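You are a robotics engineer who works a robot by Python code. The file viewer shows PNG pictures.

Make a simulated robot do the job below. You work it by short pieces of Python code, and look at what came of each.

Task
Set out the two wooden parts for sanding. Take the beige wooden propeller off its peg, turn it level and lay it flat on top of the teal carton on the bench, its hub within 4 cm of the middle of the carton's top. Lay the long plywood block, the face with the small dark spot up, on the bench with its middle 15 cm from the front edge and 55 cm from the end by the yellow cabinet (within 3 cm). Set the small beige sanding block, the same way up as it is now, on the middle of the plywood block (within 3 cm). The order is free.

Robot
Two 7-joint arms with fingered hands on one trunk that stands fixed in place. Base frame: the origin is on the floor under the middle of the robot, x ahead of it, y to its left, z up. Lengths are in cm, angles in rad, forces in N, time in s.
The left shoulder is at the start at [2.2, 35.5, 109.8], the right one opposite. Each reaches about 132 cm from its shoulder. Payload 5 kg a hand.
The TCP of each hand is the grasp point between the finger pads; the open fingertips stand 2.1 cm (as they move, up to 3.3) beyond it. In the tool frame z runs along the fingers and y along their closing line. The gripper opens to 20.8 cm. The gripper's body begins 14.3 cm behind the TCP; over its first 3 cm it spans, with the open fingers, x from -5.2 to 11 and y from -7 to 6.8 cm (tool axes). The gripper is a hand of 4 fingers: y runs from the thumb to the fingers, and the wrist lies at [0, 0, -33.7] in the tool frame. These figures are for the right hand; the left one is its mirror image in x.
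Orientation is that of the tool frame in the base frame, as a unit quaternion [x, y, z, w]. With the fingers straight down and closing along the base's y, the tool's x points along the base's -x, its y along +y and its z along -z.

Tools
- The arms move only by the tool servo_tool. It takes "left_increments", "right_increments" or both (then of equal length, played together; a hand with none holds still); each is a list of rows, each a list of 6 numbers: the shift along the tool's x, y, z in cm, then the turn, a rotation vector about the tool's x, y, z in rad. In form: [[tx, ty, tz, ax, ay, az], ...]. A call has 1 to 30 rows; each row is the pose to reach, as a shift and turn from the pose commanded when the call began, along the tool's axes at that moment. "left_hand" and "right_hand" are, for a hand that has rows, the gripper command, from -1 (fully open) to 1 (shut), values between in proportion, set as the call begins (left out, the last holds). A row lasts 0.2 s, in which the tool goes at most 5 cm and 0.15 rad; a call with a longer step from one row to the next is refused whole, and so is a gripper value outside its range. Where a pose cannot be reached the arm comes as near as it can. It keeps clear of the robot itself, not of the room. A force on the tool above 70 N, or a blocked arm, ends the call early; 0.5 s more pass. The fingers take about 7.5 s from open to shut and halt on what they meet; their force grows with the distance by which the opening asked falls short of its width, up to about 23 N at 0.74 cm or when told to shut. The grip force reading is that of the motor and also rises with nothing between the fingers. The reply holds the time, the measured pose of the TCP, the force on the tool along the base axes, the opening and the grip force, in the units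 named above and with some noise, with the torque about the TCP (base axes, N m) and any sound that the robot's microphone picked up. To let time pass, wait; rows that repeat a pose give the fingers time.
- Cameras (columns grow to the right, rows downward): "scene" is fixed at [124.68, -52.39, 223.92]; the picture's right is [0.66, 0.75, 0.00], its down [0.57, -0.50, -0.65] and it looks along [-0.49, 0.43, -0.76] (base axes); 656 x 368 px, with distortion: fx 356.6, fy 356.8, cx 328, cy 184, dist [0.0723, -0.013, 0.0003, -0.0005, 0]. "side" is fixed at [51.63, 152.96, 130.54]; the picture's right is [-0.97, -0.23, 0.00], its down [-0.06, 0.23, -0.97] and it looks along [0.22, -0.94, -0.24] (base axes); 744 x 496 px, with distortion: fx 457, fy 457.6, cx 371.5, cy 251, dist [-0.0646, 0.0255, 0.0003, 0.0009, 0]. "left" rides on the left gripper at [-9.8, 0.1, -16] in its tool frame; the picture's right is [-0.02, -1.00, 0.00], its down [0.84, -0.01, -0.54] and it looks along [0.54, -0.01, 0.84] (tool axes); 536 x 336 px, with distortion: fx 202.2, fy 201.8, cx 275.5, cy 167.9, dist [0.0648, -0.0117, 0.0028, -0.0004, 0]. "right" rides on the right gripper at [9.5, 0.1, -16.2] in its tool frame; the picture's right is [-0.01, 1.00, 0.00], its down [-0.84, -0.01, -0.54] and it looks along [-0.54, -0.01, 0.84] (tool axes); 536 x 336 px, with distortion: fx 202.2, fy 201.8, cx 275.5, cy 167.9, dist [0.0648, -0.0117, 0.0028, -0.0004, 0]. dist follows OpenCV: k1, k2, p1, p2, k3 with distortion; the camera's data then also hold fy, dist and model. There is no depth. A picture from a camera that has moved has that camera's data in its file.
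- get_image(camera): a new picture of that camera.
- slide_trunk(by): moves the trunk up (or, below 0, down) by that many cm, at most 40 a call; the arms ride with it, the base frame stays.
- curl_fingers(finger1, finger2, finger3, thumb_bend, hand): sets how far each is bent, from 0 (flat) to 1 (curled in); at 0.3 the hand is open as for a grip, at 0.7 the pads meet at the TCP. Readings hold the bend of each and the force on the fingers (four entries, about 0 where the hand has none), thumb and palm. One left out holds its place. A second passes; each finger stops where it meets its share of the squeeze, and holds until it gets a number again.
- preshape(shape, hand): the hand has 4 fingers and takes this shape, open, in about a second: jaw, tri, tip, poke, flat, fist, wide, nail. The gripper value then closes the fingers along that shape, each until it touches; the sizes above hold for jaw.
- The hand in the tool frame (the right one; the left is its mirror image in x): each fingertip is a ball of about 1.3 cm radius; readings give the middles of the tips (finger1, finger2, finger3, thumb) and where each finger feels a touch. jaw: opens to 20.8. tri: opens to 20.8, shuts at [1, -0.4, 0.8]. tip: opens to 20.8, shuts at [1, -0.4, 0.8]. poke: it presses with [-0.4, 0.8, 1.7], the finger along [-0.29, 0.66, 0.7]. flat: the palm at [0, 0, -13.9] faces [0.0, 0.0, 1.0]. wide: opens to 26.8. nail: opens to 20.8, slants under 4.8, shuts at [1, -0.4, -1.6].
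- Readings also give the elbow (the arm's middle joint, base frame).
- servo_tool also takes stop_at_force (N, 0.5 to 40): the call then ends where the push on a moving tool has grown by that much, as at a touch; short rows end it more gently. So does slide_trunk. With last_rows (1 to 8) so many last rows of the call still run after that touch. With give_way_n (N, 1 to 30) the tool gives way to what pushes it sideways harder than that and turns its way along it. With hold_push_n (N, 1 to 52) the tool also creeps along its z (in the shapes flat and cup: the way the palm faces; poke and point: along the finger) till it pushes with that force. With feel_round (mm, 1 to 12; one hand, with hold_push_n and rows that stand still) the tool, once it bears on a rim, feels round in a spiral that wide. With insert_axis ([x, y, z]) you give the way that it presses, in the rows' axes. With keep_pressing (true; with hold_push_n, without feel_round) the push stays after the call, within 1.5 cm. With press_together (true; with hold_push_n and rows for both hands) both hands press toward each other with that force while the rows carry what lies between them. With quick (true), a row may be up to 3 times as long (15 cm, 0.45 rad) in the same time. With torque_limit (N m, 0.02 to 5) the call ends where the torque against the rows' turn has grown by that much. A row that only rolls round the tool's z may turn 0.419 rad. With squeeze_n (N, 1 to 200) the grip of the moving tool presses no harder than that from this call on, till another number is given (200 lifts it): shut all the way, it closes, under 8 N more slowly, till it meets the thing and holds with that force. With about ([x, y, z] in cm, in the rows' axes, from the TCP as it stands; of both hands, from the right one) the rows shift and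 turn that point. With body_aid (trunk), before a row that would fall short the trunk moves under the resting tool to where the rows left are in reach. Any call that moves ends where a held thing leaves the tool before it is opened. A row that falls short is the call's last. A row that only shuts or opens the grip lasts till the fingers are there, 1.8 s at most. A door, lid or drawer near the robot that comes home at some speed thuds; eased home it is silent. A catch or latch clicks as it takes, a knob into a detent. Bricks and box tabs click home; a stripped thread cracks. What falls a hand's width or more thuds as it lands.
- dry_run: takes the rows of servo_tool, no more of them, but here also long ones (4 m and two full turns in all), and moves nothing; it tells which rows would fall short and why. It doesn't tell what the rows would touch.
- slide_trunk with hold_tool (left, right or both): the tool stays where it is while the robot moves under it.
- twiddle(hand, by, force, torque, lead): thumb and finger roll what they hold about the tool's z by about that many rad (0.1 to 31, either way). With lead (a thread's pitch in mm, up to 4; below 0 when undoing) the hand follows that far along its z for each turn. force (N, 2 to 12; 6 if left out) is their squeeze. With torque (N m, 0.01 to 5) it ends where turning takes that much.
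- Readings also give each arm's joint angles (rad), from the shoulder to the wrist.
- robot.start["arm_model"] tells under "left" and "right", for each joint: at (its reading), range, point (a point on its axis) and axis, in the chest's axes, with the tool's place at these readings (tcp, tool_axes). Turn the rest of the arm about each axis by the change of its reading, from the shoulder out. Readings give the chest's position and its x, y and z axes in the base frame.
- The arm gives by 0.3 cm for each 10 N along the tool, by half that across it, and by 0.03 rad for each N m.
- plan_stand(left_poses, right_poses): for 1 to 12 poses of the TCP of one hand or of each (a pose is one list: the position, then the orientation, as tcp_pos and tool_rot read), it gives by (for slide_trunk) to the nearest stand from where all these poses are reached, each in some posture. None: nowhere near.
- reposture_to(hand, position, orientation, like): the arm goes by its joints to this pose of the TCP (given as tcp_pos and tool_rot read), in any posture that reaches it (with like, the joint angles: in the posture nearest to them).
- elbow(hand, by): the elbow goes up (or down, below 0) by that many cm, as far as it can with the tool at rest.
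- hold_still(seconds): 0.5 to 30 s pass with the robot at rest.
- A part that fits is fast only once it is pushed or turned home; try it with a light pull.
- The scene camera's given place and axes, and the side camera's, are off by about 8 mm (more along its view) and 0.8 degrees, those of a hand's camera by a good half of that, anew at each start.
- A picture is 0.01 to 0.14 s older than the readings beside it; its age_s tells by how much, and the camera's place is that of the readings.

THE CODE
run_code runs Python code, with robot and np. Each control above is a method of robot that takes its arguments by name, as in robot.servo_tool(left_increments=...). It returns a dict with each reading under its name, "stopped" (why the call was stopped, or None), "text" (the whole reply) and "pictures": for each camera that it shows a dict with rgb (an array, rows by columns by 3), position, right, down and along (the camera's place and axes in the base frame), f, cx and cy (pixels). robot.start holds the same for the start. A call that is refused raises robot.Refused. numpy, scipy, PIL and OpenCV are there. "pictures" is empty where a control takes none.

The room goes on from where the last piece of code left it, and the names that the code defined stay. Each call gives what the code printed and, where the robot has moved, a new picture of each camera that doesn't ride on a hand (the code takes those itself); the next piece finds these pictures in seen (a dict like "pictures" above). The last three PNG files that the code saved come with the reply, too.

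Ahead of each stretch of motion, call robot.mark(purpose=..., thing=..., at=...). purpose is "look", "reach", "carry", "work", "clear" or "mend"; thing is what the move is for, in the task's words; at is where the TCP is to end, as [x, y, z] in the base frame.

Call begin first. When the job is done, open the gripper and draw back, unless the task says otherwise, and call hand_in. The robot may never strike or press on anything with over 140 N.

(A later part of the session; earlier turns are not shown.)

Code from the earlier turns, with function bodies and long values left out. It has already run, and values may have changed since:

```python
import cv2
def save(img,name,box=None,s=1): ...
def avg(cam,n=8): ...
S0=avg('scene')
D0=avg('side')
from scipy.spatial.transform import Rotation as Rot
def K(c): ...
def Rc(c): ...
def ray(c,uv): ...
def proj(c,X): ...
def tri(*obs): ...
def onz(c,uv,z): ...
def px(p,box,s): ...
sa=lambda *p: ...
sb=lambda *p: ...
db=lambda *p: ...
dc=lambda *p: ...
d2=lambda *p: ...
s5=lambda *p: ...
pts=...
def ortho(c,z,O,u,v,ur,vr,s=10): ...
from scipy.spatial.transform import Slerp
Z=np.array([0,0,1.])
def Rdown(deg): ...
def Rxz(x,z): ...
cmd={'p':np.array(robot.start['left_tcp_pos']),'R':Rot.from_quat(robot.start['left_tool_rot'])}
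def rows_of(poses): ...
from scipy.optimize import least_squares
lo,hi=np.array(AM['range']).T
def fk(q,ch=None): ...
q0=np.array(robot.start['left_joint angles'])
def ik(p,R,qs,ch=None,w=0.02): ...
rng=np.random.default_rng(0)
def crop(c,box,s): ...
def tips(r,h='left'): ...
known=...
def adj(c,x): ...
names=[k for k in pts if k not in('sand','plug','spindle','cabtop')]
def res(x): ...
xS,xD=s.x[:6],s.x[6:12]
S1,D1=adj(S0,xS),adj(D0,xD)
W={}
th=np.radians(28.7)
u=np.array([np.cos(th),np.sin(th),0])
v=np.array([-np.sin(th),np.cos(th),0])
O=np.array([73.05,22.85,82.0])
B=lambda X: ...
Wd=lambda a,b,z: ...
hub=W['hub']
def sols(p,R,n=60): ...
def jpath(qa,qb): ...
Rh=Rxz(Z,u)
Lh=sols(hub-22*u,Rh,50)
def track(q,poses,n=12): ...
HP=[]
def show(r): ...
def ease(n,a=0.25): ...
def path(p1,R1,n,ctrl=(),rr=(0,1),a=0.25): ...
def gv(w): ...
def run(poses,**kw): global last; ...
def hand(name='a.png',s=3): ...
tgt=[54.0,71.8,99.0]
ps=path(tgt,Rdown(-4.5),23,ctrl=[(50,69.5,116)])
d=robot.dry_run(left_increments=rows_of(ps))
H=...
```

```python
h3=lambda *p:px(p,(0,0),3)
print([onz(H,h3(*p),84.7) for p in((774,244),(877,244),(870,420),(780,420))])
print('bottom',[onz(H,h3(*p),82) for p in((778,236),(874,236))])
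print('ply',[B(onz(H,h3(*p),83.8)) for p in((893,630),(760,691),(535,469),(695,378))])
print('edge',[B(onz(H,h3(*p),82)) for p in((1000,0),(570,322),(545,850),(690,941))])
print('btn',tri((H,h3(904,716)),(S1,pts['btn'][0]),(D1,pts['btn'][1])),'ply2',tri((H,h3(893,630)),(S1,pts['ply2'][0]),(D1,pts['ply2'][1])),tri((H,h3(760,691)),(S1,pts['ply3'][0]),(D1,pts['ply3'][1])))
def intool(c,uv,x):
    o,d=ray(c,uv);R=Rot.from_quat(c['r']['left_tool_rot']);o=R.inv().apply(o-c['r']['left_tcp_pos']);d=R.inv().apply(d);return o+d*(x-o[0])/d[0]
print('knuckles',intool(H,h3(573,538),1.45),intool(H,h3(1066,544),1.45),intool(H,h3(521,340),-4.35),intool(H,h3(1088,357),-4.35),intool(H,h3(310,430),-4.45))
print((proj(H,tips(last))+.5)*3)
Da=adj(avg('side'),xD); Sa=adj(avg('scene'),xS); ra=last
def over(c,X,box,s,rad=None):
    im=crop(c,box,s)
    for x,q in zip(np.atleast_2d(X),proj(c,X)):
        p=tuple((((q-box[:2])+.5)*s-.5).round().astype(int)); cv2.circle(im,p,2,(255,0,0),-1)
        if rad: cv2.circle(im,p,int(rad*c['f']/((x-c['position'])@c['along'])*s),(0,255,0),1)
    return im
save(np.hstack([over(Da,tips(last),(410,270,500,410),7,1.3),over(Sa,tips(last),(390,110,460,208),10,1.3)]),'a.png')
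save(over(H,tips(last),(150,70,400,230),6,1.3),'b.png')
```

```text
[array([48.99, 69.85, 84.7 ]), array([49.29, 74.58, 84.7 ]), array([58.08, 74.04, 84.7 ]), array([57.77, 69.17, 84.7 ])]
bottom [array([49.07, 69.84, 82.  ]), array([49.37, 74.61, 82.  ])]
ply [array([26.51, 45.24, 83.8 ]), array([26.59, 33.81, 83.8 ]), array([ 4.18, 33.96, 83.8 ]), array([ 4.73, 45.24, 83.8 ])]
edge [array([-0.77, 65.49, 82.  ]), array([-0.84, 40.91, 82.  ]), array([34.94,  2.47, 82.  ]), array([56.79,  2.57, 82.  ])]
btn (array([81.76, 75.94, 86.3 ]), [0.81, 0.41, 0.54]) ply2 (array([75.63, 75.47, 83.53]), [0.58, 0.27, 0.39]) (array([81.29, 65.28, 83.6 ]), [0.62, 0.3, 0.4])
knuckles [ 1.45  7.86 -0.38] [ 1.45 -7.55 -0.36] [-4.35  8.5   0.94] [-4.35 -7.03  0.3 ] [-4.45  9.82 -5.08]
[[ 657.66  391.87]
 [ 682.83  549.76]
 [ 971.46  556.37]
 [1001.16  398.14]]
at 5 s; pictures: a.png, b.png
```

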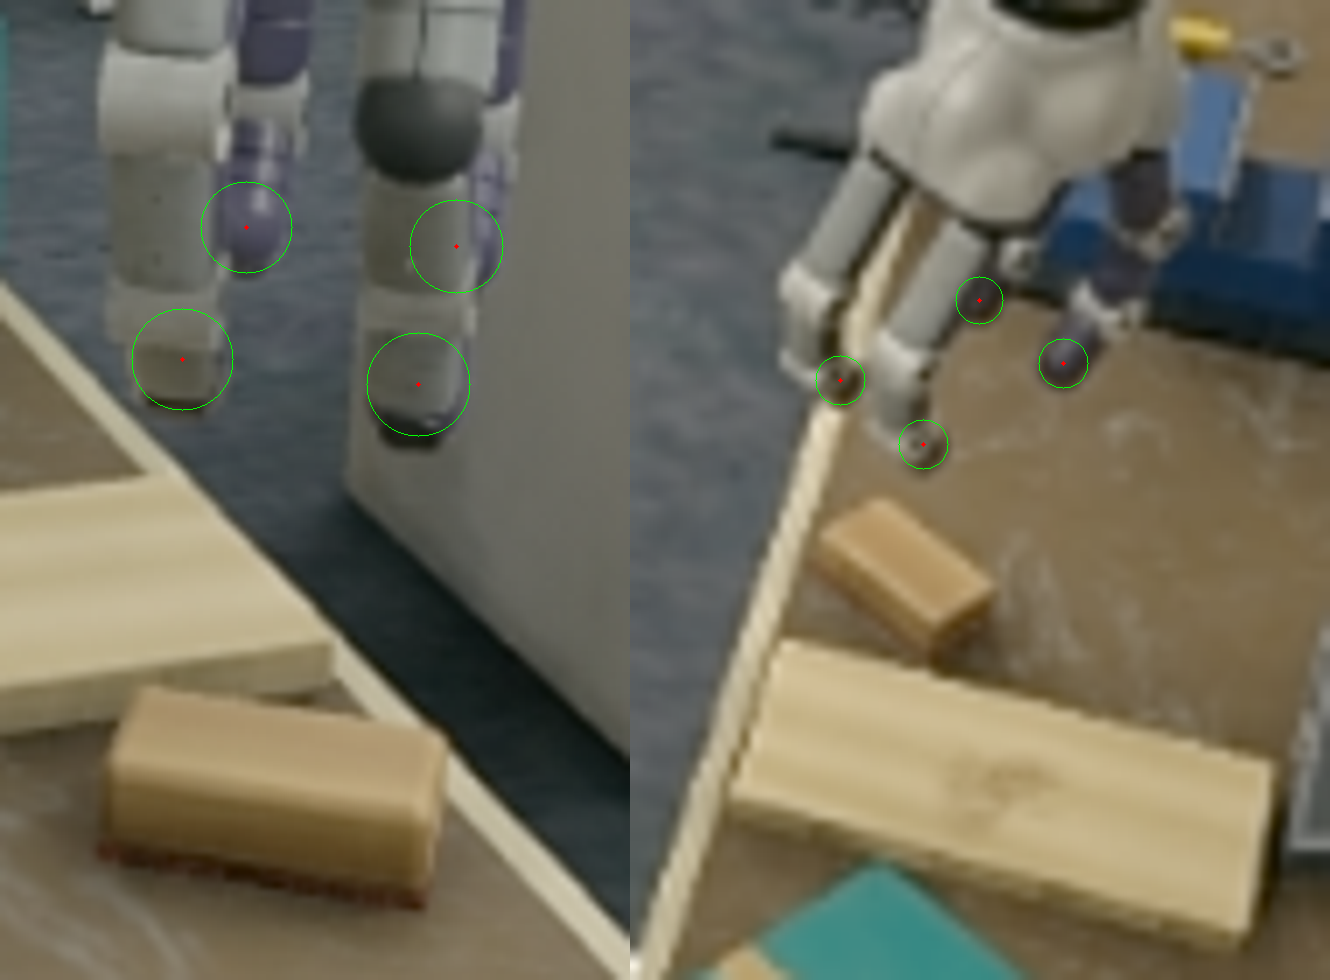

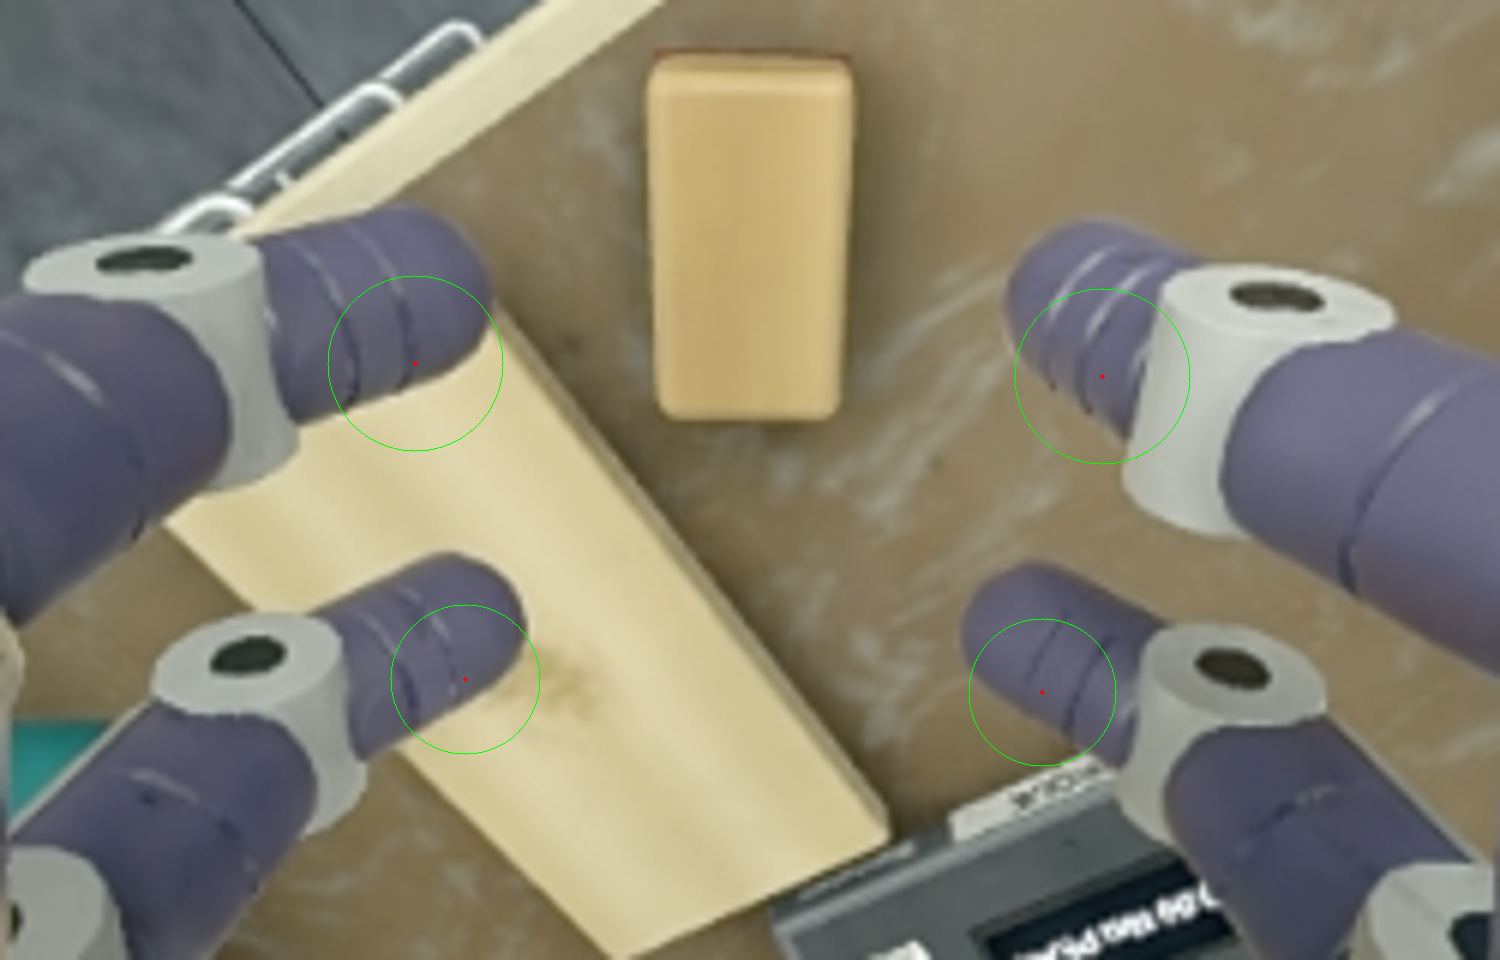

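```python
OBS=[] # (camkey, picture, pointname or xyz, uv, sigma)
for c,T,uv in known: OBS.append((c,{'S':S0,'D':D0}[c],T,uv,1.0))
for k in names: OBS+= [('S',S0,k,pts[k][0],.5),('D',D0,k,pts[k][1],.5)]
T=tips(ra)
for i,p in enumerate(((402,297),(450,625),(1036,636),(1097,307))): OBS.append(('H',H,T[i],px(p,(150,70),6),1.2))
for i,p in ((1,(245,232)),(2,(176,360)),(3,(412,395))): OBS.append(('D',D0,T[i],px(p,(410,270),7),.8))
for i,p in ((2,(1062-630,362)),(3,(978-630,299)),(1,(924-630,445))): OBS.append(('S',S0,T[i],px(p,(390,110),10),.6))
OBS+=[('H',H,'btn',h3(904,716),.6),('H',H,'ply2',px((888,840),(150,70),6),.6),('H',H,'ply3',h3(760,691),.6),('H',H,'cart4',h3(18,694),1.5)]
LEV=[['cart1','cart2','cart3','cart4'],['ply1','ply2','ply3','ply4']]
xH=np.zeros(6)
def BA(verbose=True):
    global xS,xD,xH,S1,D1
    nm=sorted({o[2] for o in OBS if isinstance(o[2],str)}); xs={'S':xS,'D':xD,'H':xH}
    X0=np.array([tri(*[(adj(o[1],xs[o[0]]),o[3]) for o in OBS if isinstance(o[2],str) and o[2]==k])[0] for k in nm])
    def res(x):
        xs={'S':x[:6],'D':x[6:12],'H':x[12:18]};X=dict(zip(nm,x[18:].reshape(-1,3)));r=np.zeros((len(OBS),2));g={}
        for i,o in enumerate(OBS): g.setdefault(id(o[1]),[]).append(i)
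        for ii in g.values():
            o=OBS[ii[0]];c=adj(o[1],xs[o[0]])
            r[ii]=(proj(c,[X[OBS[i][2]] if isinstance(OBS[i][2],str) else OBS[i][2] for i in ii])-[OBS[i][3] for i in ii])/np.array([OBS[i][4] for i in ii])[:,None]
        r=list(r.ravel())
        for L in LEV:
            z=np.array([X[k][2] for k in L]); r+=list((z-z.mean())/.05)
        return np.r_[r,x[:18]/np.r_[np.tile([.6,.6,1.2,.01,.01,.01],2),.6,.6,.8,.008,.008,.008]]
    s=least_squares(res,np.r_[xS,xD,xH,X0.ravel()],x_scale='jac',max_nfev=15)
    xS,xD,xH=s.x[:6],s.x[6:12],s.x[12:18];S1,D1=adj(S0,xS),adj(D0,xD);W.update(zip(nm,s.x[18:].reshape(-1,3)))
    print((s.x[:18]*np.tile([1,1,1,57,57,57],3)).reshape(3,6),s.cost)
    for o,e in zip(OBS,s.fun[:2*len(OBS)].reshape(-1,2)):
        if np.abs(e).max()>1.8: print('big',o[0],o[2],e)
    if verbose:
        for k in nm: print(k,W[k],B(W[k]))
BA()
H1=adj(H,xH)
print([onz(H1,h3(*p),84.7) for p in((774,244),(877,244),(870,420),(780,420))])
print('bottom',tri((H1,h3(875,236)),(D1,db(1195,1050))))
print('ply',[B(onz(H1,h3(*p),83.8)) for p in((893,630),(760,691),(535,469),(695,378))])
print('edge',[B(onz(H1,h3(*p),82)) for p in((1000,0),(570,322),(545,850),(690,941))],B(onz(S1,sa(92,918),82)),B(onz(S1,sa(790,1143),82)),B(onz(D1,d2(305,642),82)),B(onz(D1,db(198,383),82)))
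print('knuckles',intool(H1,h3(573,538),1.45),intool(H1,h3(1066,544),1.45),intool(H1,h3(521,340),-4.35),intool(H1,h3(1088,357),-4.35),intool(H1,h3(310,430),-4.45))
```

```text
[[-0.7   0.36 -0.77  0.48 -0.29 -0.42]
 [ 0.59 -0.03  0.89 -0.64  0.16 -0.06]
 [ 0.16  0.84  0.14 -0.35 -0.05  0.16]] 15.087250783312099
btn [81.85 75.78 86.74] [33.13 42.2  86.74]
cart1 [69.99 48.92 91.94] [ 9.84 24.33 91.94]
cart2 [87.02 47.66 91.95] [24.17 15.05 91.95]
cart3 [85.5  27.67 91.95] [13.23 -1.75 91.95]
cart4 [68.76 28.99 91.95] [-0.82  7.44 91.95]
hub [124.3   73.52 119.64] [ 69.28  19.83 119.64]
pegbase [127.61  75.12 120.09] [ 72.95  19.65 120.09]
pegbend [121.44  71.97 120.12] [ 66.04  19.85 120.12]
pegtip [120.67  71.74 120.91] [ 65.24  20.01 120.91]
ply1 [53.41 63.27 83.91] [ 2.18 44.89 83.91]
ply2 [75.84 75.42 83.92] [27.69 44.77 83.92]
ply3 [81.49 65.19 83.93] [27.74 33.09 83.93]
ply4 [59.14 52.8  83.91] [ 2.18 32.95 83.91]
shelfc [113.42  48.99 142.27] [ 47.96   3.55 142.27]
[array([50.02, 69.92, 84.7 ]), array([50.33, 74.71, 84.7 ]), array([59.26, 74.15, 84.7 ]), array([58.93, 69.21, 84.7 ])]
bottom (array([50.33, 74.79, 82.21]), [0.06, 0.06])
ply [array([27.87, 44.59, 83.8 ]), array([27.95, 32.94, 83.8 ]), array([ 5.12, 33.26, 83.8 ]), array([ 5.69, 44.71, 83.8 ])]
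edge [array([ 0.2 , 65.19, 82.  ]), array([ 0.05, 40.35, 82.  ]), array([36.48,  0.85, 82.  ]), array([59.  ,  0.67, 82.  ])] [-0.09 -0.02 82.  ] [31.44 -0.32 82.  ] [69.43  0.5  82.  ] [21.73  0.65 82.  ]
knuckles [ 1.45  7.12 -1.94] [ 1.45 -7.11 -1.98] [-4.35  7.02 -2.02] [-4.35 -6.07 -2.67] [-4.45  8.18 -7.07]
at 5 s; pictures: none, as the robot has not moved
```

```python
tgt=[54.25,72.05,84.85]
robot.mark(purpose='reach',thing='small beige sanding block',at=tgt)
r=run(path(tgt,Rdown(-3.8),10,a=0.4),left_hand=gv(6.3))
if not r['stopped'] and np.linalg.norm(r['left_ft_force'])<4:
    r=run([(cmd['p'],cmd['R'])],left_hand=1,squeeze_n=12)
H=hand()
```

```text
stop None t 7.5 p [54.28, 72.2, 84.9] B [ 7.23 52.3  84.9 ] F [0.4, 0.1, -0.1] T [0.05, 0.03, 0.01] w 6.31 gf 0.0 [0.0, 0.0, 0.0, 0.0, 0.0, 0.1]
  q [-0.201, 2.227, -0.14, 1.866, -0.995, 1.082, 1.67] tips [[-2.87, 4.43, 0.96], [2.86, 4.45, 0.9], [2.85, -4.39, 0.93], [-2.91, -4.42, 0.8]] rot err [ 0.01  0.23 -0.33] chest [0.25, 0.05, 109.74]
   ["left joints allow a turn about the tool's z of: [4.887, -1.571]"]
stop None t 8.7 p [54.28, 72.19, 84.92] B [ 7.23 52.29 84.92] F [0.4, -0.5, -0.2] T [-0.02, 0.04, 0.06] w 4.68 gf 12.3 [9.7, 9.6, 10.2, 0.0, 9.4, 0.0]
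  q [-0.199, 2.227, -0.141, 1.868, -0.995, 1.08, 1.67] tips [[-2.92, 3.29, 0.8], [2.87, 3.46, 0.82], [2.8, -3.56, 0.86], [-2.86, -3.6, 0.85]] rot err [ 0.    0.11 -0.33] chest [0.25, 0.04, 109.74]
   ['left_mean force: [-0.13, 0.08, 0.06]', "left joints allow a turn about the tool's z of: [4.887, -1.571]"]
at 9 s; pictures: scene, side, a.png
```

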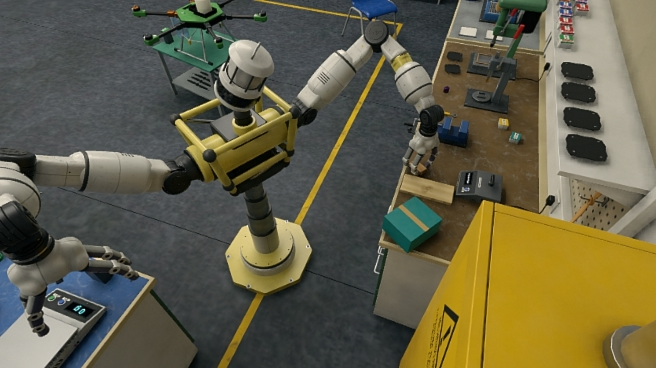

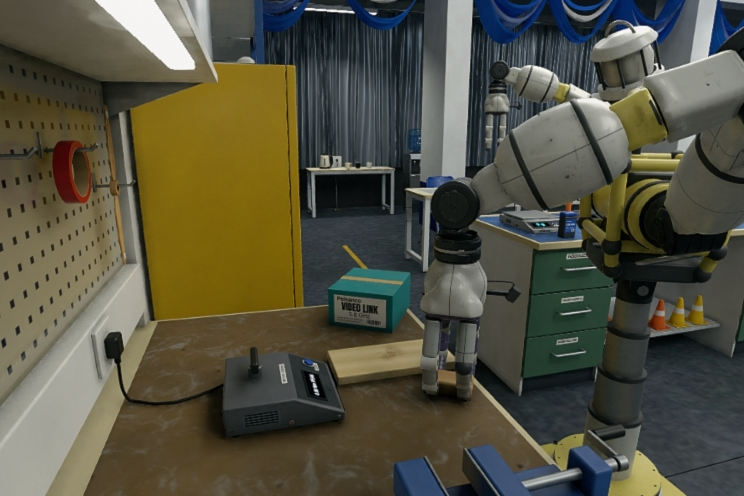

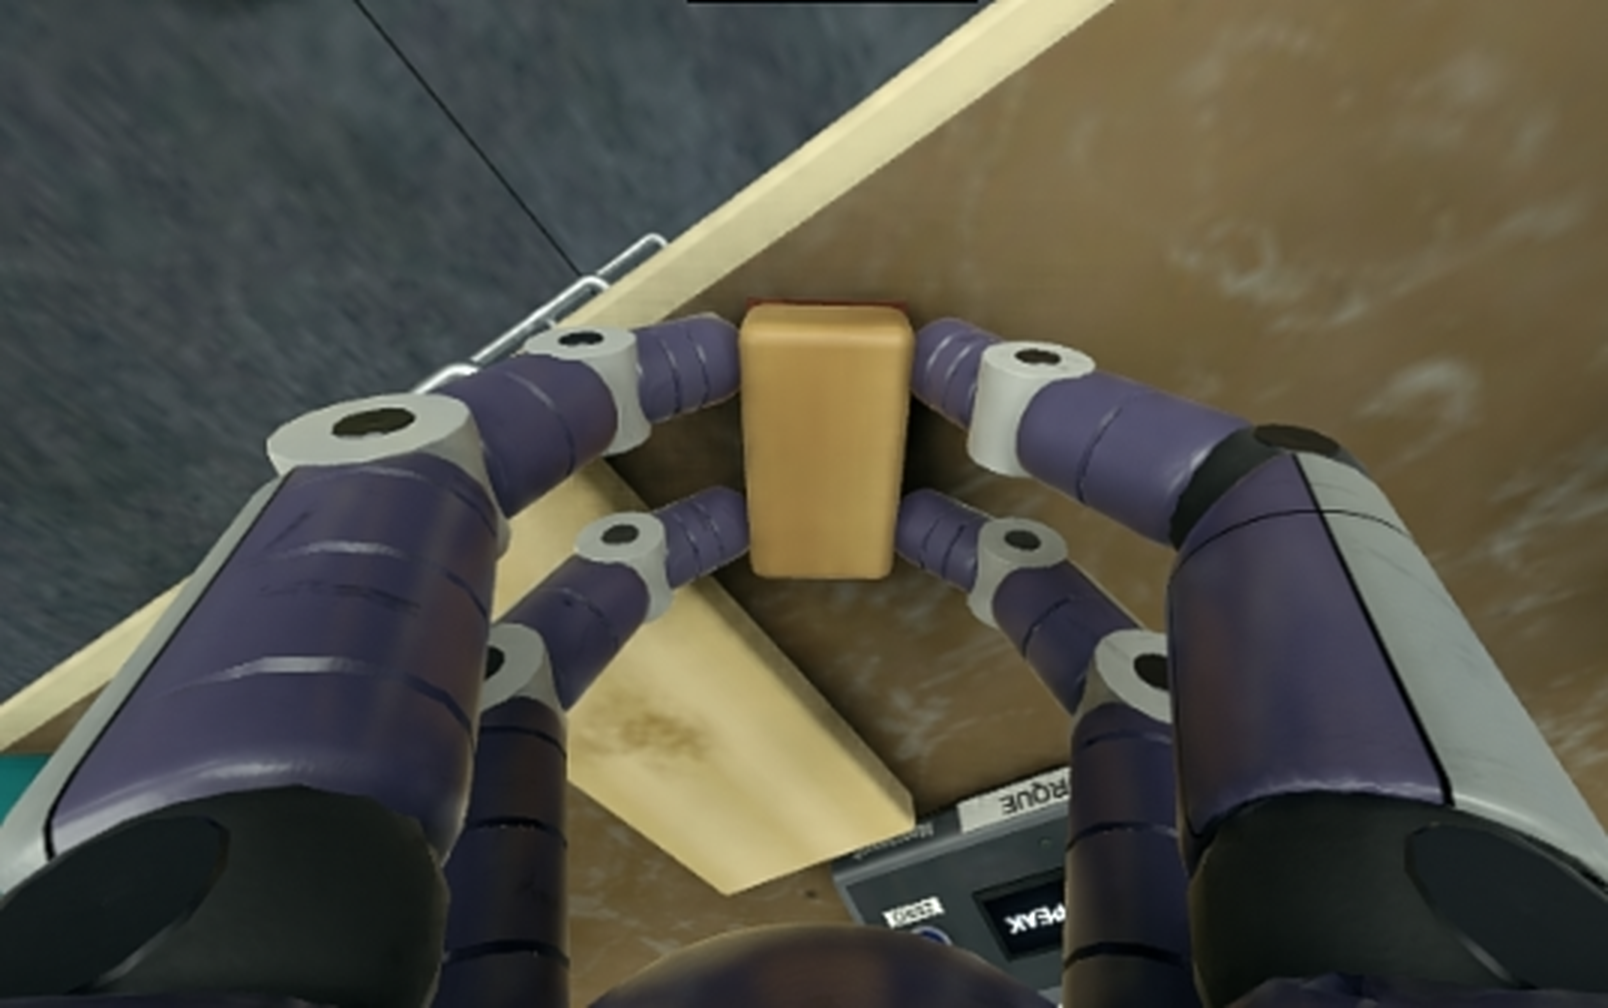

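```python
Rb=Rdown(28.7)
robot.mark(purpose='carry',thing='small beige sanding block',at=list(map(float,Wd(14.6,38.8,86.6))))
r=run(path(Wd(14.6,38.8,87.3),Rb,14,ctrl=[cmd['p']+[0,0,9],Wd(14.6,38.8,93)],rr=(0.15,0.9),a=0.3))
r=run([(Wd(14.6,38.8,z),Rb) for z in (87.1,86.9,86.75,86.6,86.5)],stop_at_force=2.5)
H=hand(); save(crop(avg('side'),(310,280,480,410),7),'b.png')
```

```text
stop None t 12.0 p [67.2, 64.0, 87.14] B [14.63 38.9  87.14] F [0.5, -0.3, -0.4] T [-0.01, -0.04, -0.01] w 4.68 gf 11.7 [9.8, 9.7, 10.3, 0.0, 9.4, 0.1]
  q [-0.543, 2.347, 0.218, 1.655, -0.895, 1.131, 2.307] tips [[-2.92, 3.29, 0.8], [2.87, 3.46, 0.82], [2.8, -3.56, 0.86], [-2.86, -3.6, 0.85]] rot err [-0.03  0.11  0.15] chest [0.25, 0.04, 109.77]
   ["left joints allow a turn about the tool's z of: [5.411, -0.873]"]
stop stopped in row 5 (left hand): the force on the tool changed by as much as was asked; the commanded pose now lies on the row's line, as far along as the tool got t 13.4 p [67.21, 63.97, 86.73] B [14.62 38.87 86.73] F [0.0, 0.5, 0.4] T [0.02, 0.0, -0.02] w 4.69 gf 12.3 [10.2, 10.2, 10.6, 0.0, 9.9, 0.0]
  q [-0.546, 2.349, 0.216, 1.655, -0.895, 1.124, 2.307] tips [[-2.92, 3.29, 0.8], [2.87, 3.46, 0.82], [2.8, -3.56, 0.86], [-2.86, -3.6, 0.85]] rot err [0. 0. 0.] chest [0.25, 0.04, 109.77]
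   ["left joints allow a turn about the tool's z of: [5.411, -0.873]", "stopped in row 5 (left hand): the force on the tool changed by as much as was asked; the commanded pose now lies on the row's line, as far along as the tool got"]
at 13 s; pictures: scene, side, a.png, b.png
```

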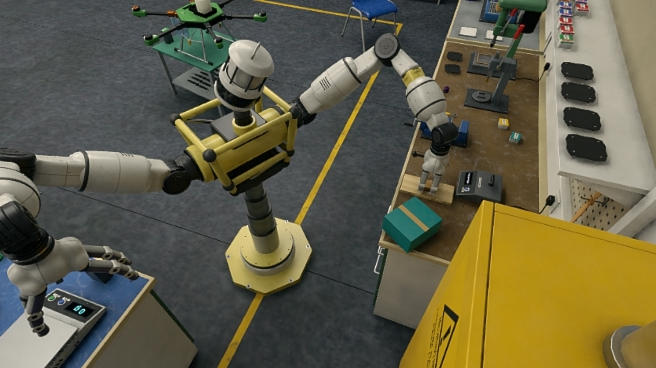

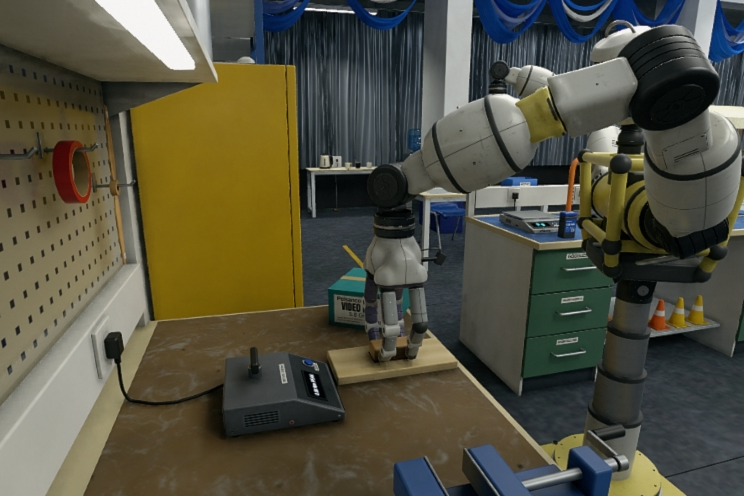

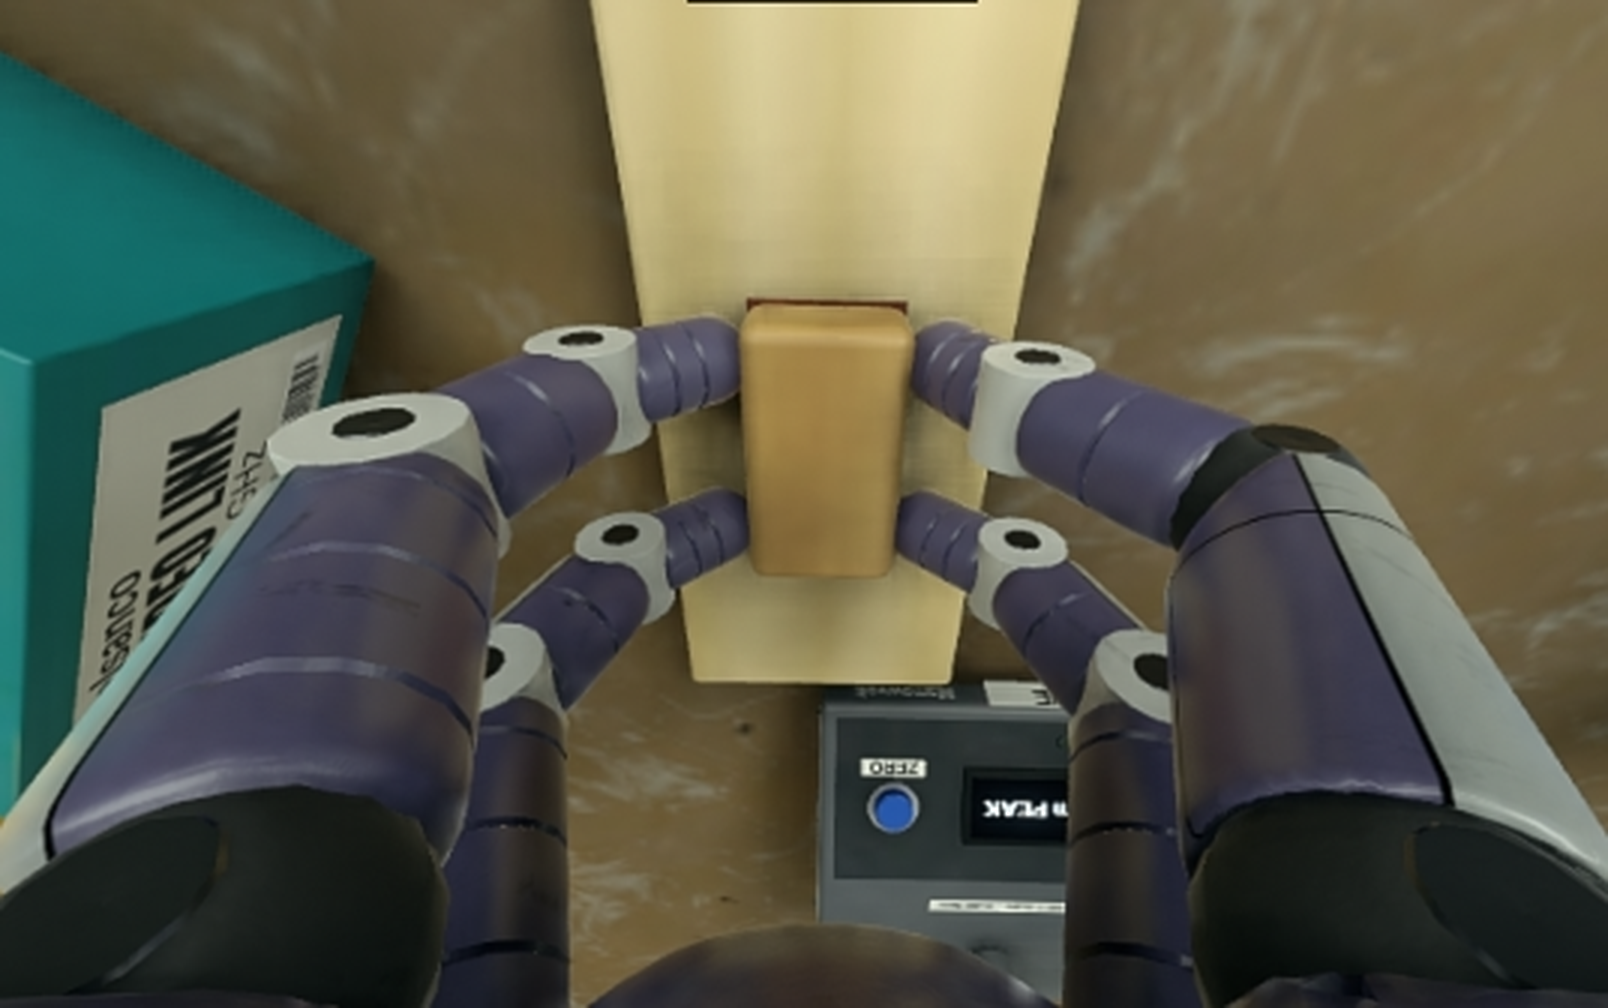

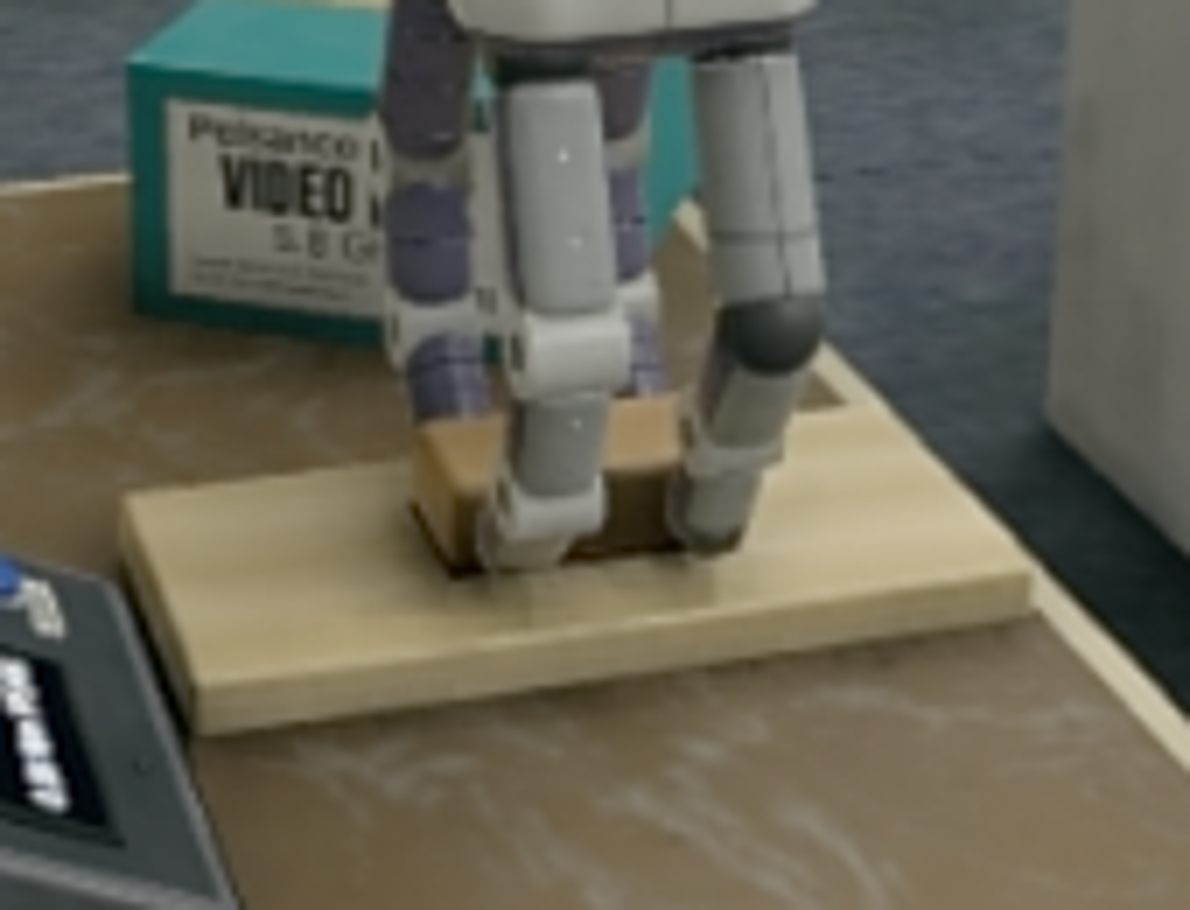

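```python
robot.mark(purpose='clear',thing='small beige sanding block',at=list(map(float,Wd(14.9,38.8,87.0))))
r=run(path(Wd(14.9,38.8,87.0),Rb,16),left_hand=gv(13.8))
robot.mark(purpose='reach',thing='long plywood block',at=list(map(float,Wd(14.9,38.8,84.3))))
if r['left_gripper_width']>13:
    r=run([(Wd(14.9,38.8,z),Rb) for z in (86.6,86.1,85.6,85.15,84.8,84.55,84.35,84.2,84.05,83.9,83.75)],stop_at_force=2.5)
H=hand(); save(crop(avg('side'),(310,280,480,410),7),'b.png')
```

```text
stop None t 17.9 p [67.49, 64.08, 87.05] B [14.92 38.83 87.05] F [-0.9, 0.1, 0.4] T [0.01, -0.01, -0.02] w 13.76 gf 0.1 [0.0, 0.0, 0.0, 0.0, 0.1, 0.0]
  q [-0.548, 2.349, 0.218, 1.646, -0.892, 1.127, 2.302] tips [[-2.91, 8.1, 0.91], [2.88, 8.19, 0.99], [2.88, -8.08, 0.9], [-2.89, -8.22, 0.9]] rot err [-0.06  0.22  0.15] chest [0.24, 0.04, 109.77]
   ["left joints allow a turn about the tool's z of: [5.411, -0.873]"]
stop stopped in row 9 (left hand): the force on the tool changed by as much as was asked; the commanded pose now lies on the row's line, as far along as the tool got t 20.3 p [67.47, 64.2, 84.54] B [14.96 38.95 84.54] F [-0.4, -0.3, 0.3] T [0.01, 0.03, 0.02] w 13.76 gf 0.1 [0.1, 0.1, 0.4, 0.0, 0.0, 0.1]
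  q [-0.579, 2.349, 0.211, 1.656, -0.904, 1.086, 2.307] tips [[-2.91, 8.1, 0.91], [2.88, 8.19, 0.99], [2.88, -8.08, 0.9], [-2.89, -8.22, 0.9]] rot err [0. 0. 0.] chest [0.25, 0.04, 109.77]
   ["left joints allow a turn about the tool's z of: [5.411, -0.873]", "stopped in row 9 (left hand): the force on the tool changed by as much as was asked; the commanded pose now lies on the row's line, as far along as the tool got"]
at 20 s; pictures: scene, side, a.png, b.png
```

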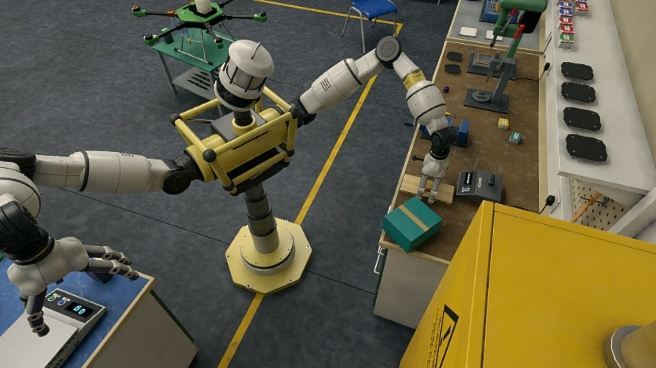

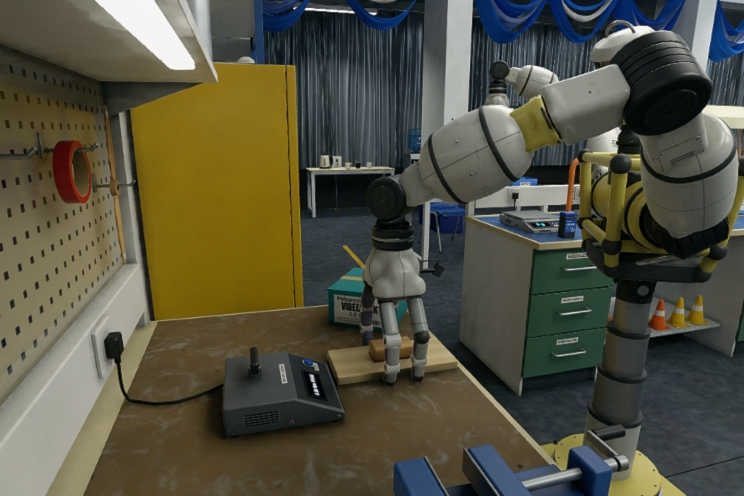

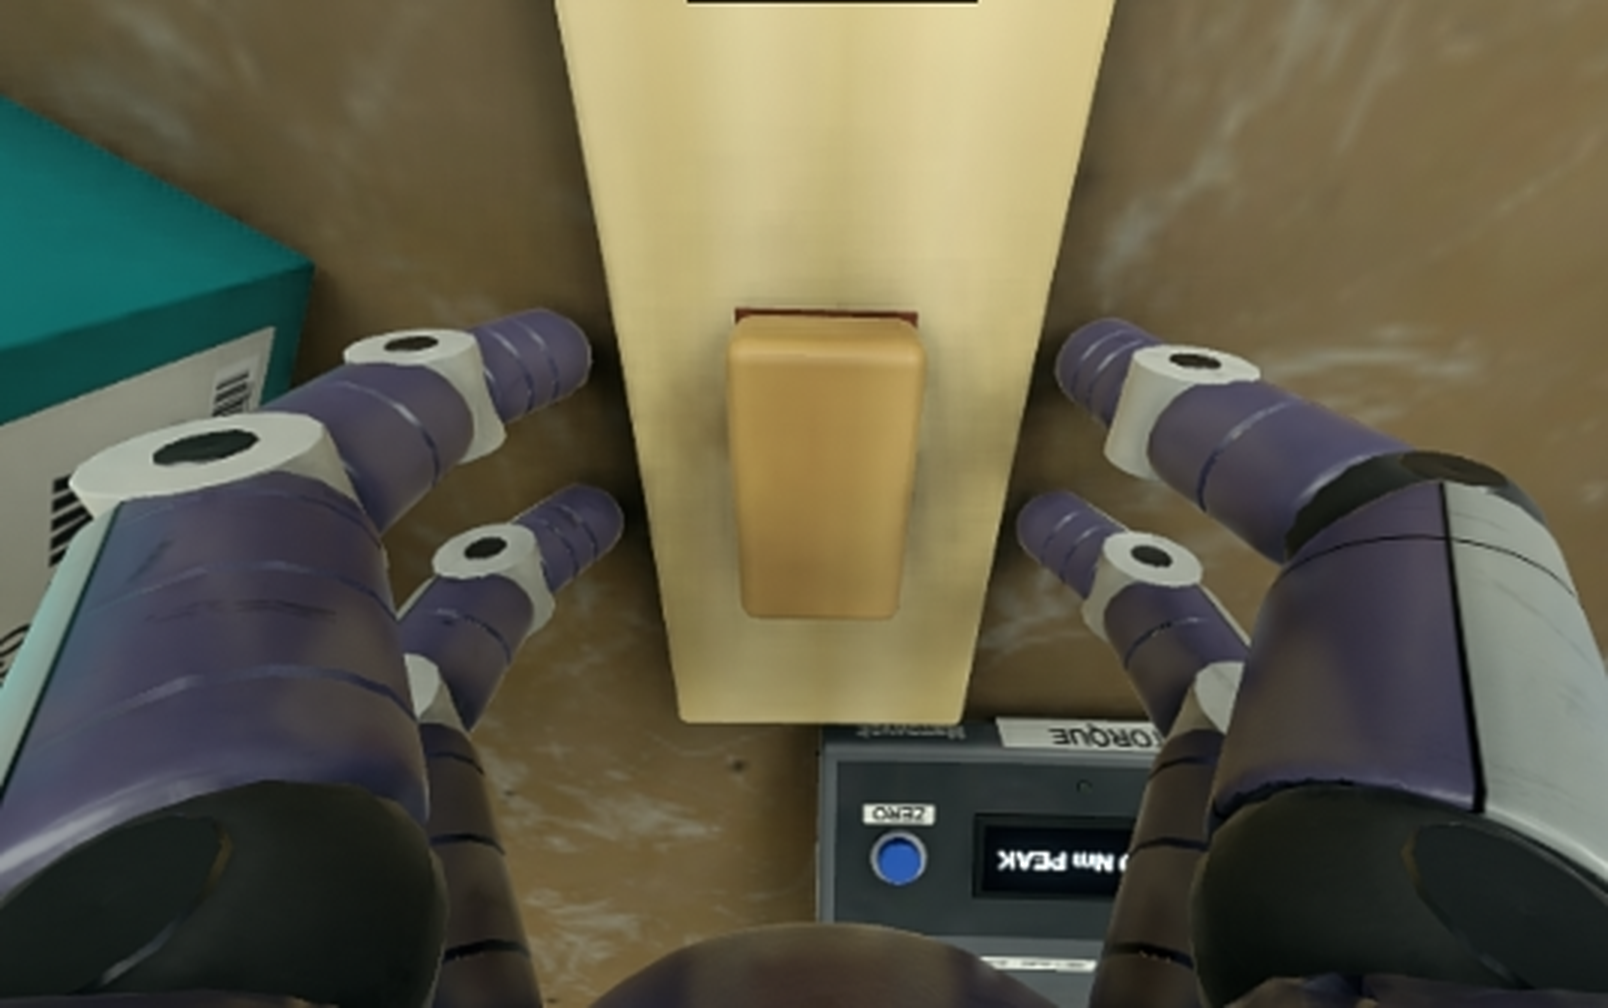

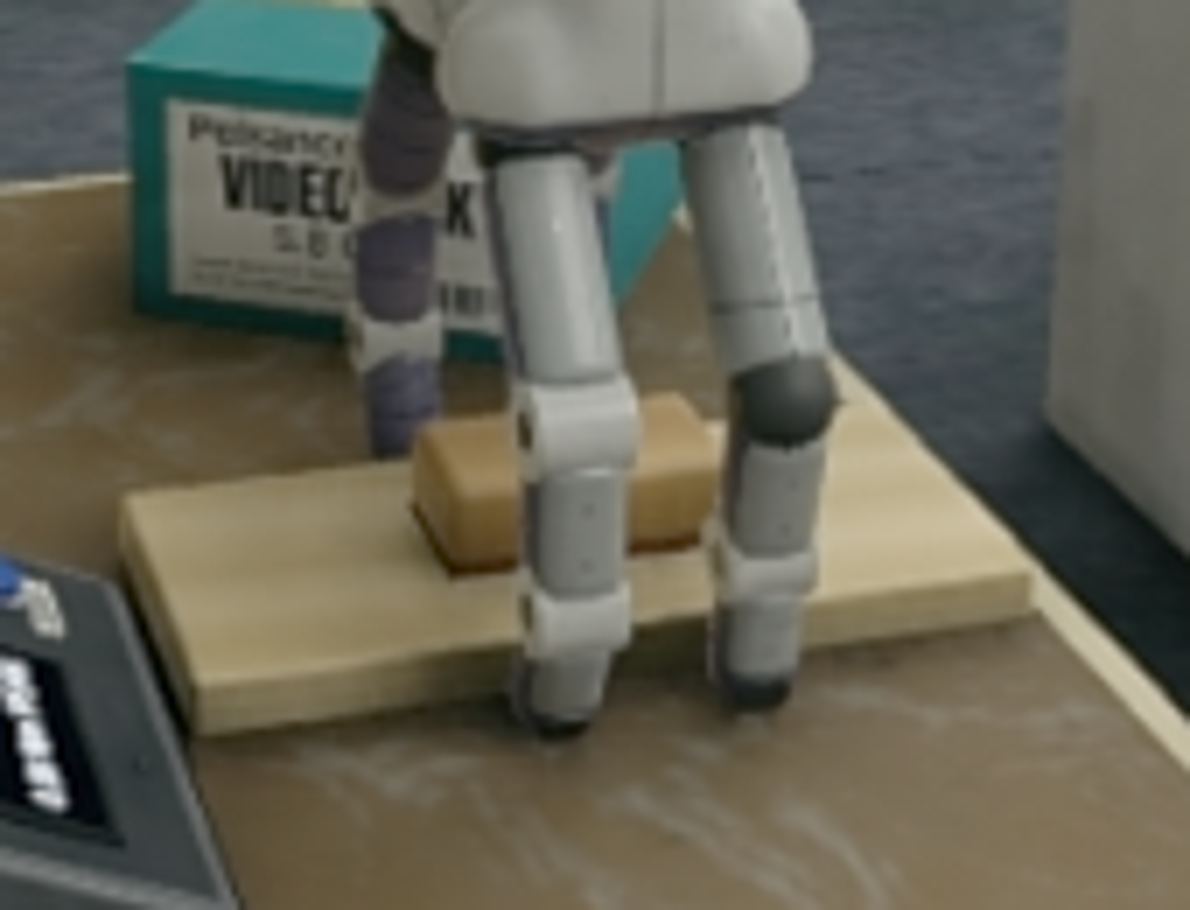

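```python
r=run([(cmd['p'],cmd['R'])],left_hand=1,squeeze_n=18)
H=hand(); H1=adj(H,xH)
print('tester front',B(onz(H1,h3(1000,716),82.25)),B(onz(H1,h3(1150,722),82.25)),B(onz(D1,d2(688,838),82.5)),B(onz(S1,sa(856,465),82.5)))
```

```text
stop None t 22.0 p [67.48, 64.18, 84.53] B [14.96 38.93 84.53] F [0.6, 0.0, -0.3] T [0.02, -0.05, -0.05] w 11.54 gf 18.2 [14.2, 14.4, 15.4, 0.0, 12.2, 0.0]
  q [-0.579, 2.347, 0.211, 1.656, -0.904, 1.084, 2.307] tips [[-2.9, 6.8, 0.8], [2.97, 6.78, 0.85], [2.99, -7.28, 0.77], [-2.93, -7.12, 0.78]] rot err [-0.11 -0.03  0.  ] chest [0.25, 0.04, 109.77]
   ['left_mean force: [0.22, -0.32, 0.35]', "left joints allow a turn about the tool's z of: [5.411, -0.873]"]
tester front [29.18 47.09 82.25] [29.33 53.87 82.25] [29.09 56.31 82.5 ] [29.22 39.38 82.5 ]
at 22 s; pictures: scene, side, a.png
```

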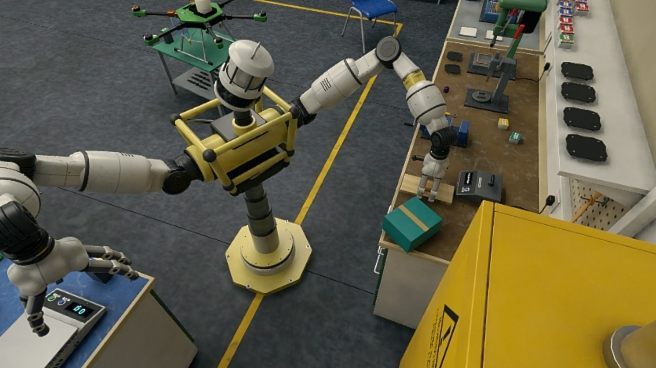

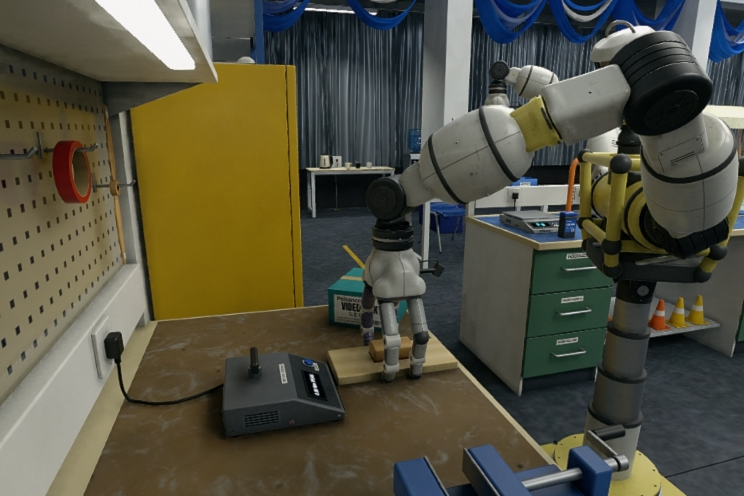

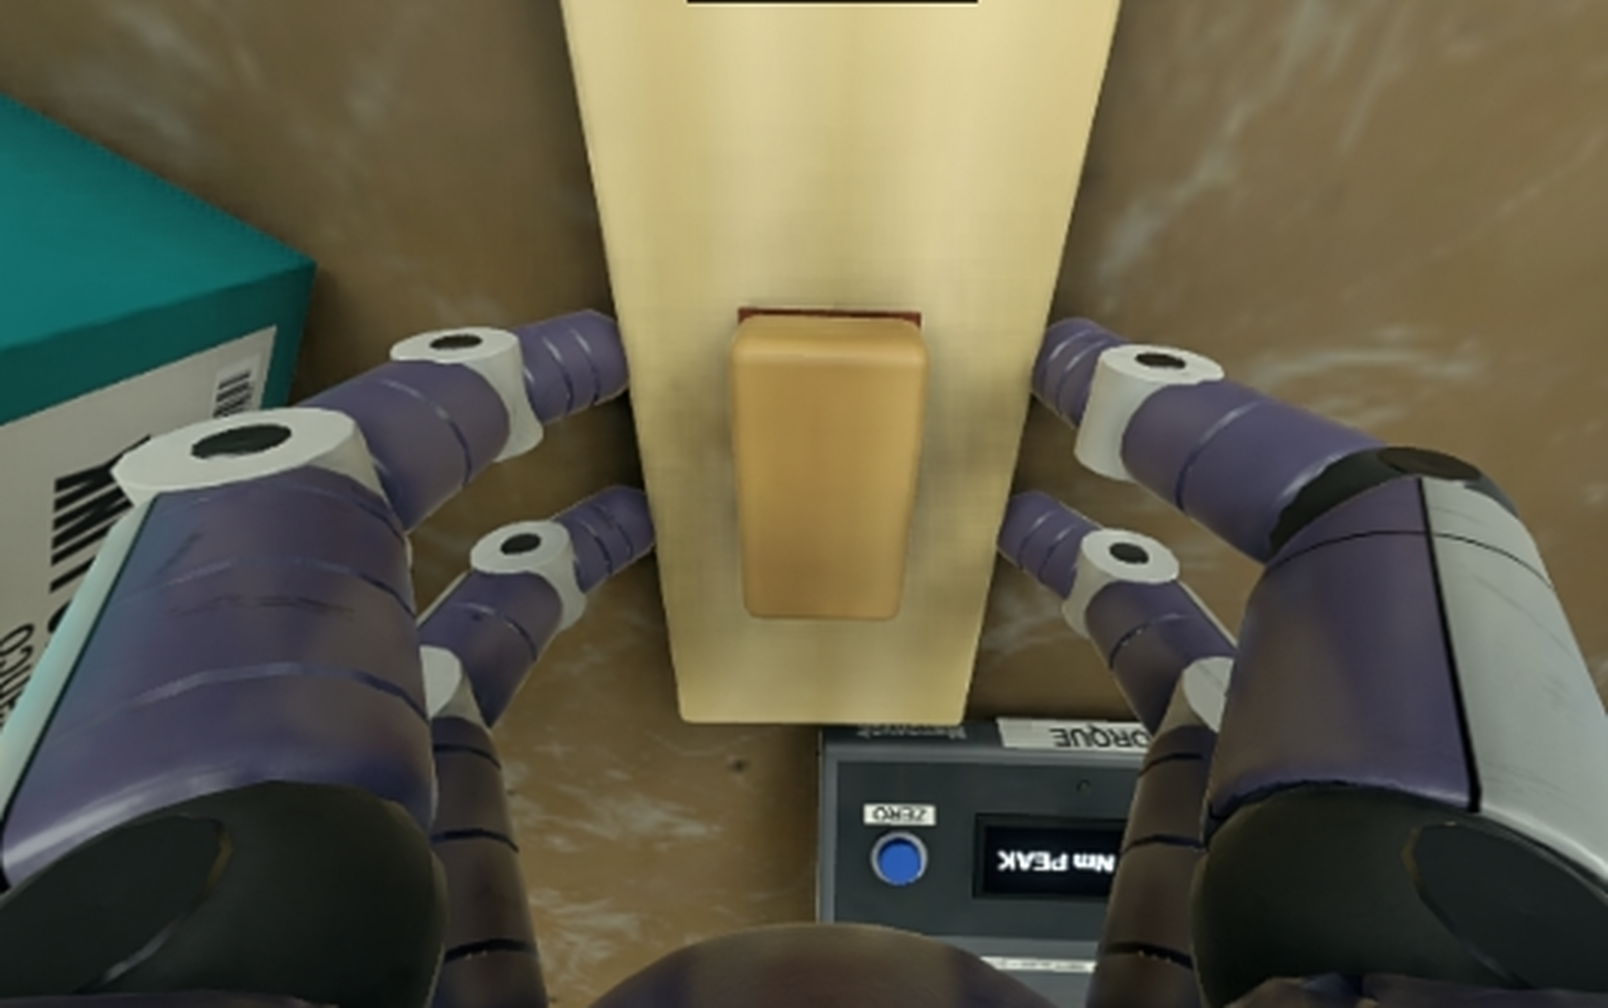

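```python
robot.mark(purpose='carry',thing='long plywood block',at=list(map(float,Wd(14.9,55.1,84.5))))
r=run(path(Wd(14.9,55.1,85.2),Rb,15,ctrl=[Wd(14.6,38.9,89.5),Wd(14.5,55.1,89.5)],a=0.35))
if not r['stopped']:
    r=run([(Wd(14.9,55.1,z),Rb) for z in (85.0,84.8,84.65,84.5,84.38,84.28)],stop_at_force=4)
H=hand(); save(crop(avg('side'),(320,300,520,460),6),'b.png')
```

```text
stop None t 25.5 p [59.65, 78.12, 85.18] B [14.79 54.91 85.18] F [-0.1, -1.5, -4.2] T [0.03, 0.05, 0.01] w 11.5 gf 18.2 [14.6, 14.5, 16.2, 0.0, 12.8, 0.0]
  q [-0.344, 2.164, -0.005, 1.648, -1.011, 1.175, 2.142] tips [[-2.9, 6.8, 0.8], [2.97, 6.78, 0.85], [2.84, -7.04, 0.8], [-2.93, -7.12, 0.78]] rot err [0.44 0.11 0.01] chest [0.3, -0.2, 109.85]
   ["left joints allow a turn about the tool's z of: [5.236, -1.222]"]
stop stopped in row 6 (left hand): the force on the tool changed by as much as was asked; the commanded pose now lies on the row's line, as far along as the tool got t 27.3 p [59.8, 78.28, 84.33] B [15.   54.98 84.33] F [-0.6, -0.2, -2.1] T [-0.09, -0.06, -0.03] w 11.5 gf 17.9 [15.3, 16.8, 16.7, 0.1, 14.2, 0.0]
  q [-0.353, 2.157, -0.007, 1.648, -1.012, 1.164, 2.14] tips [[-2.81, 6.72, 0.84], [2.97, 6.78, 0.85], [2.96, -7.26, 0.8], [-2.93, -7.12, 0.78]] rot err [0. 0. 0.] chest [0.3, -0.2, 109.84]
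   ["left joints allow a turn about the tool's z of: [5.236, -1.222]", "stopped in row 6 (left hand): the force on the tool changed by as much as was asked; the commanded pose now lies on the row's line, as far along as the tool got"]
at 27 s; pictures: scene, side, a.png, b.png
```

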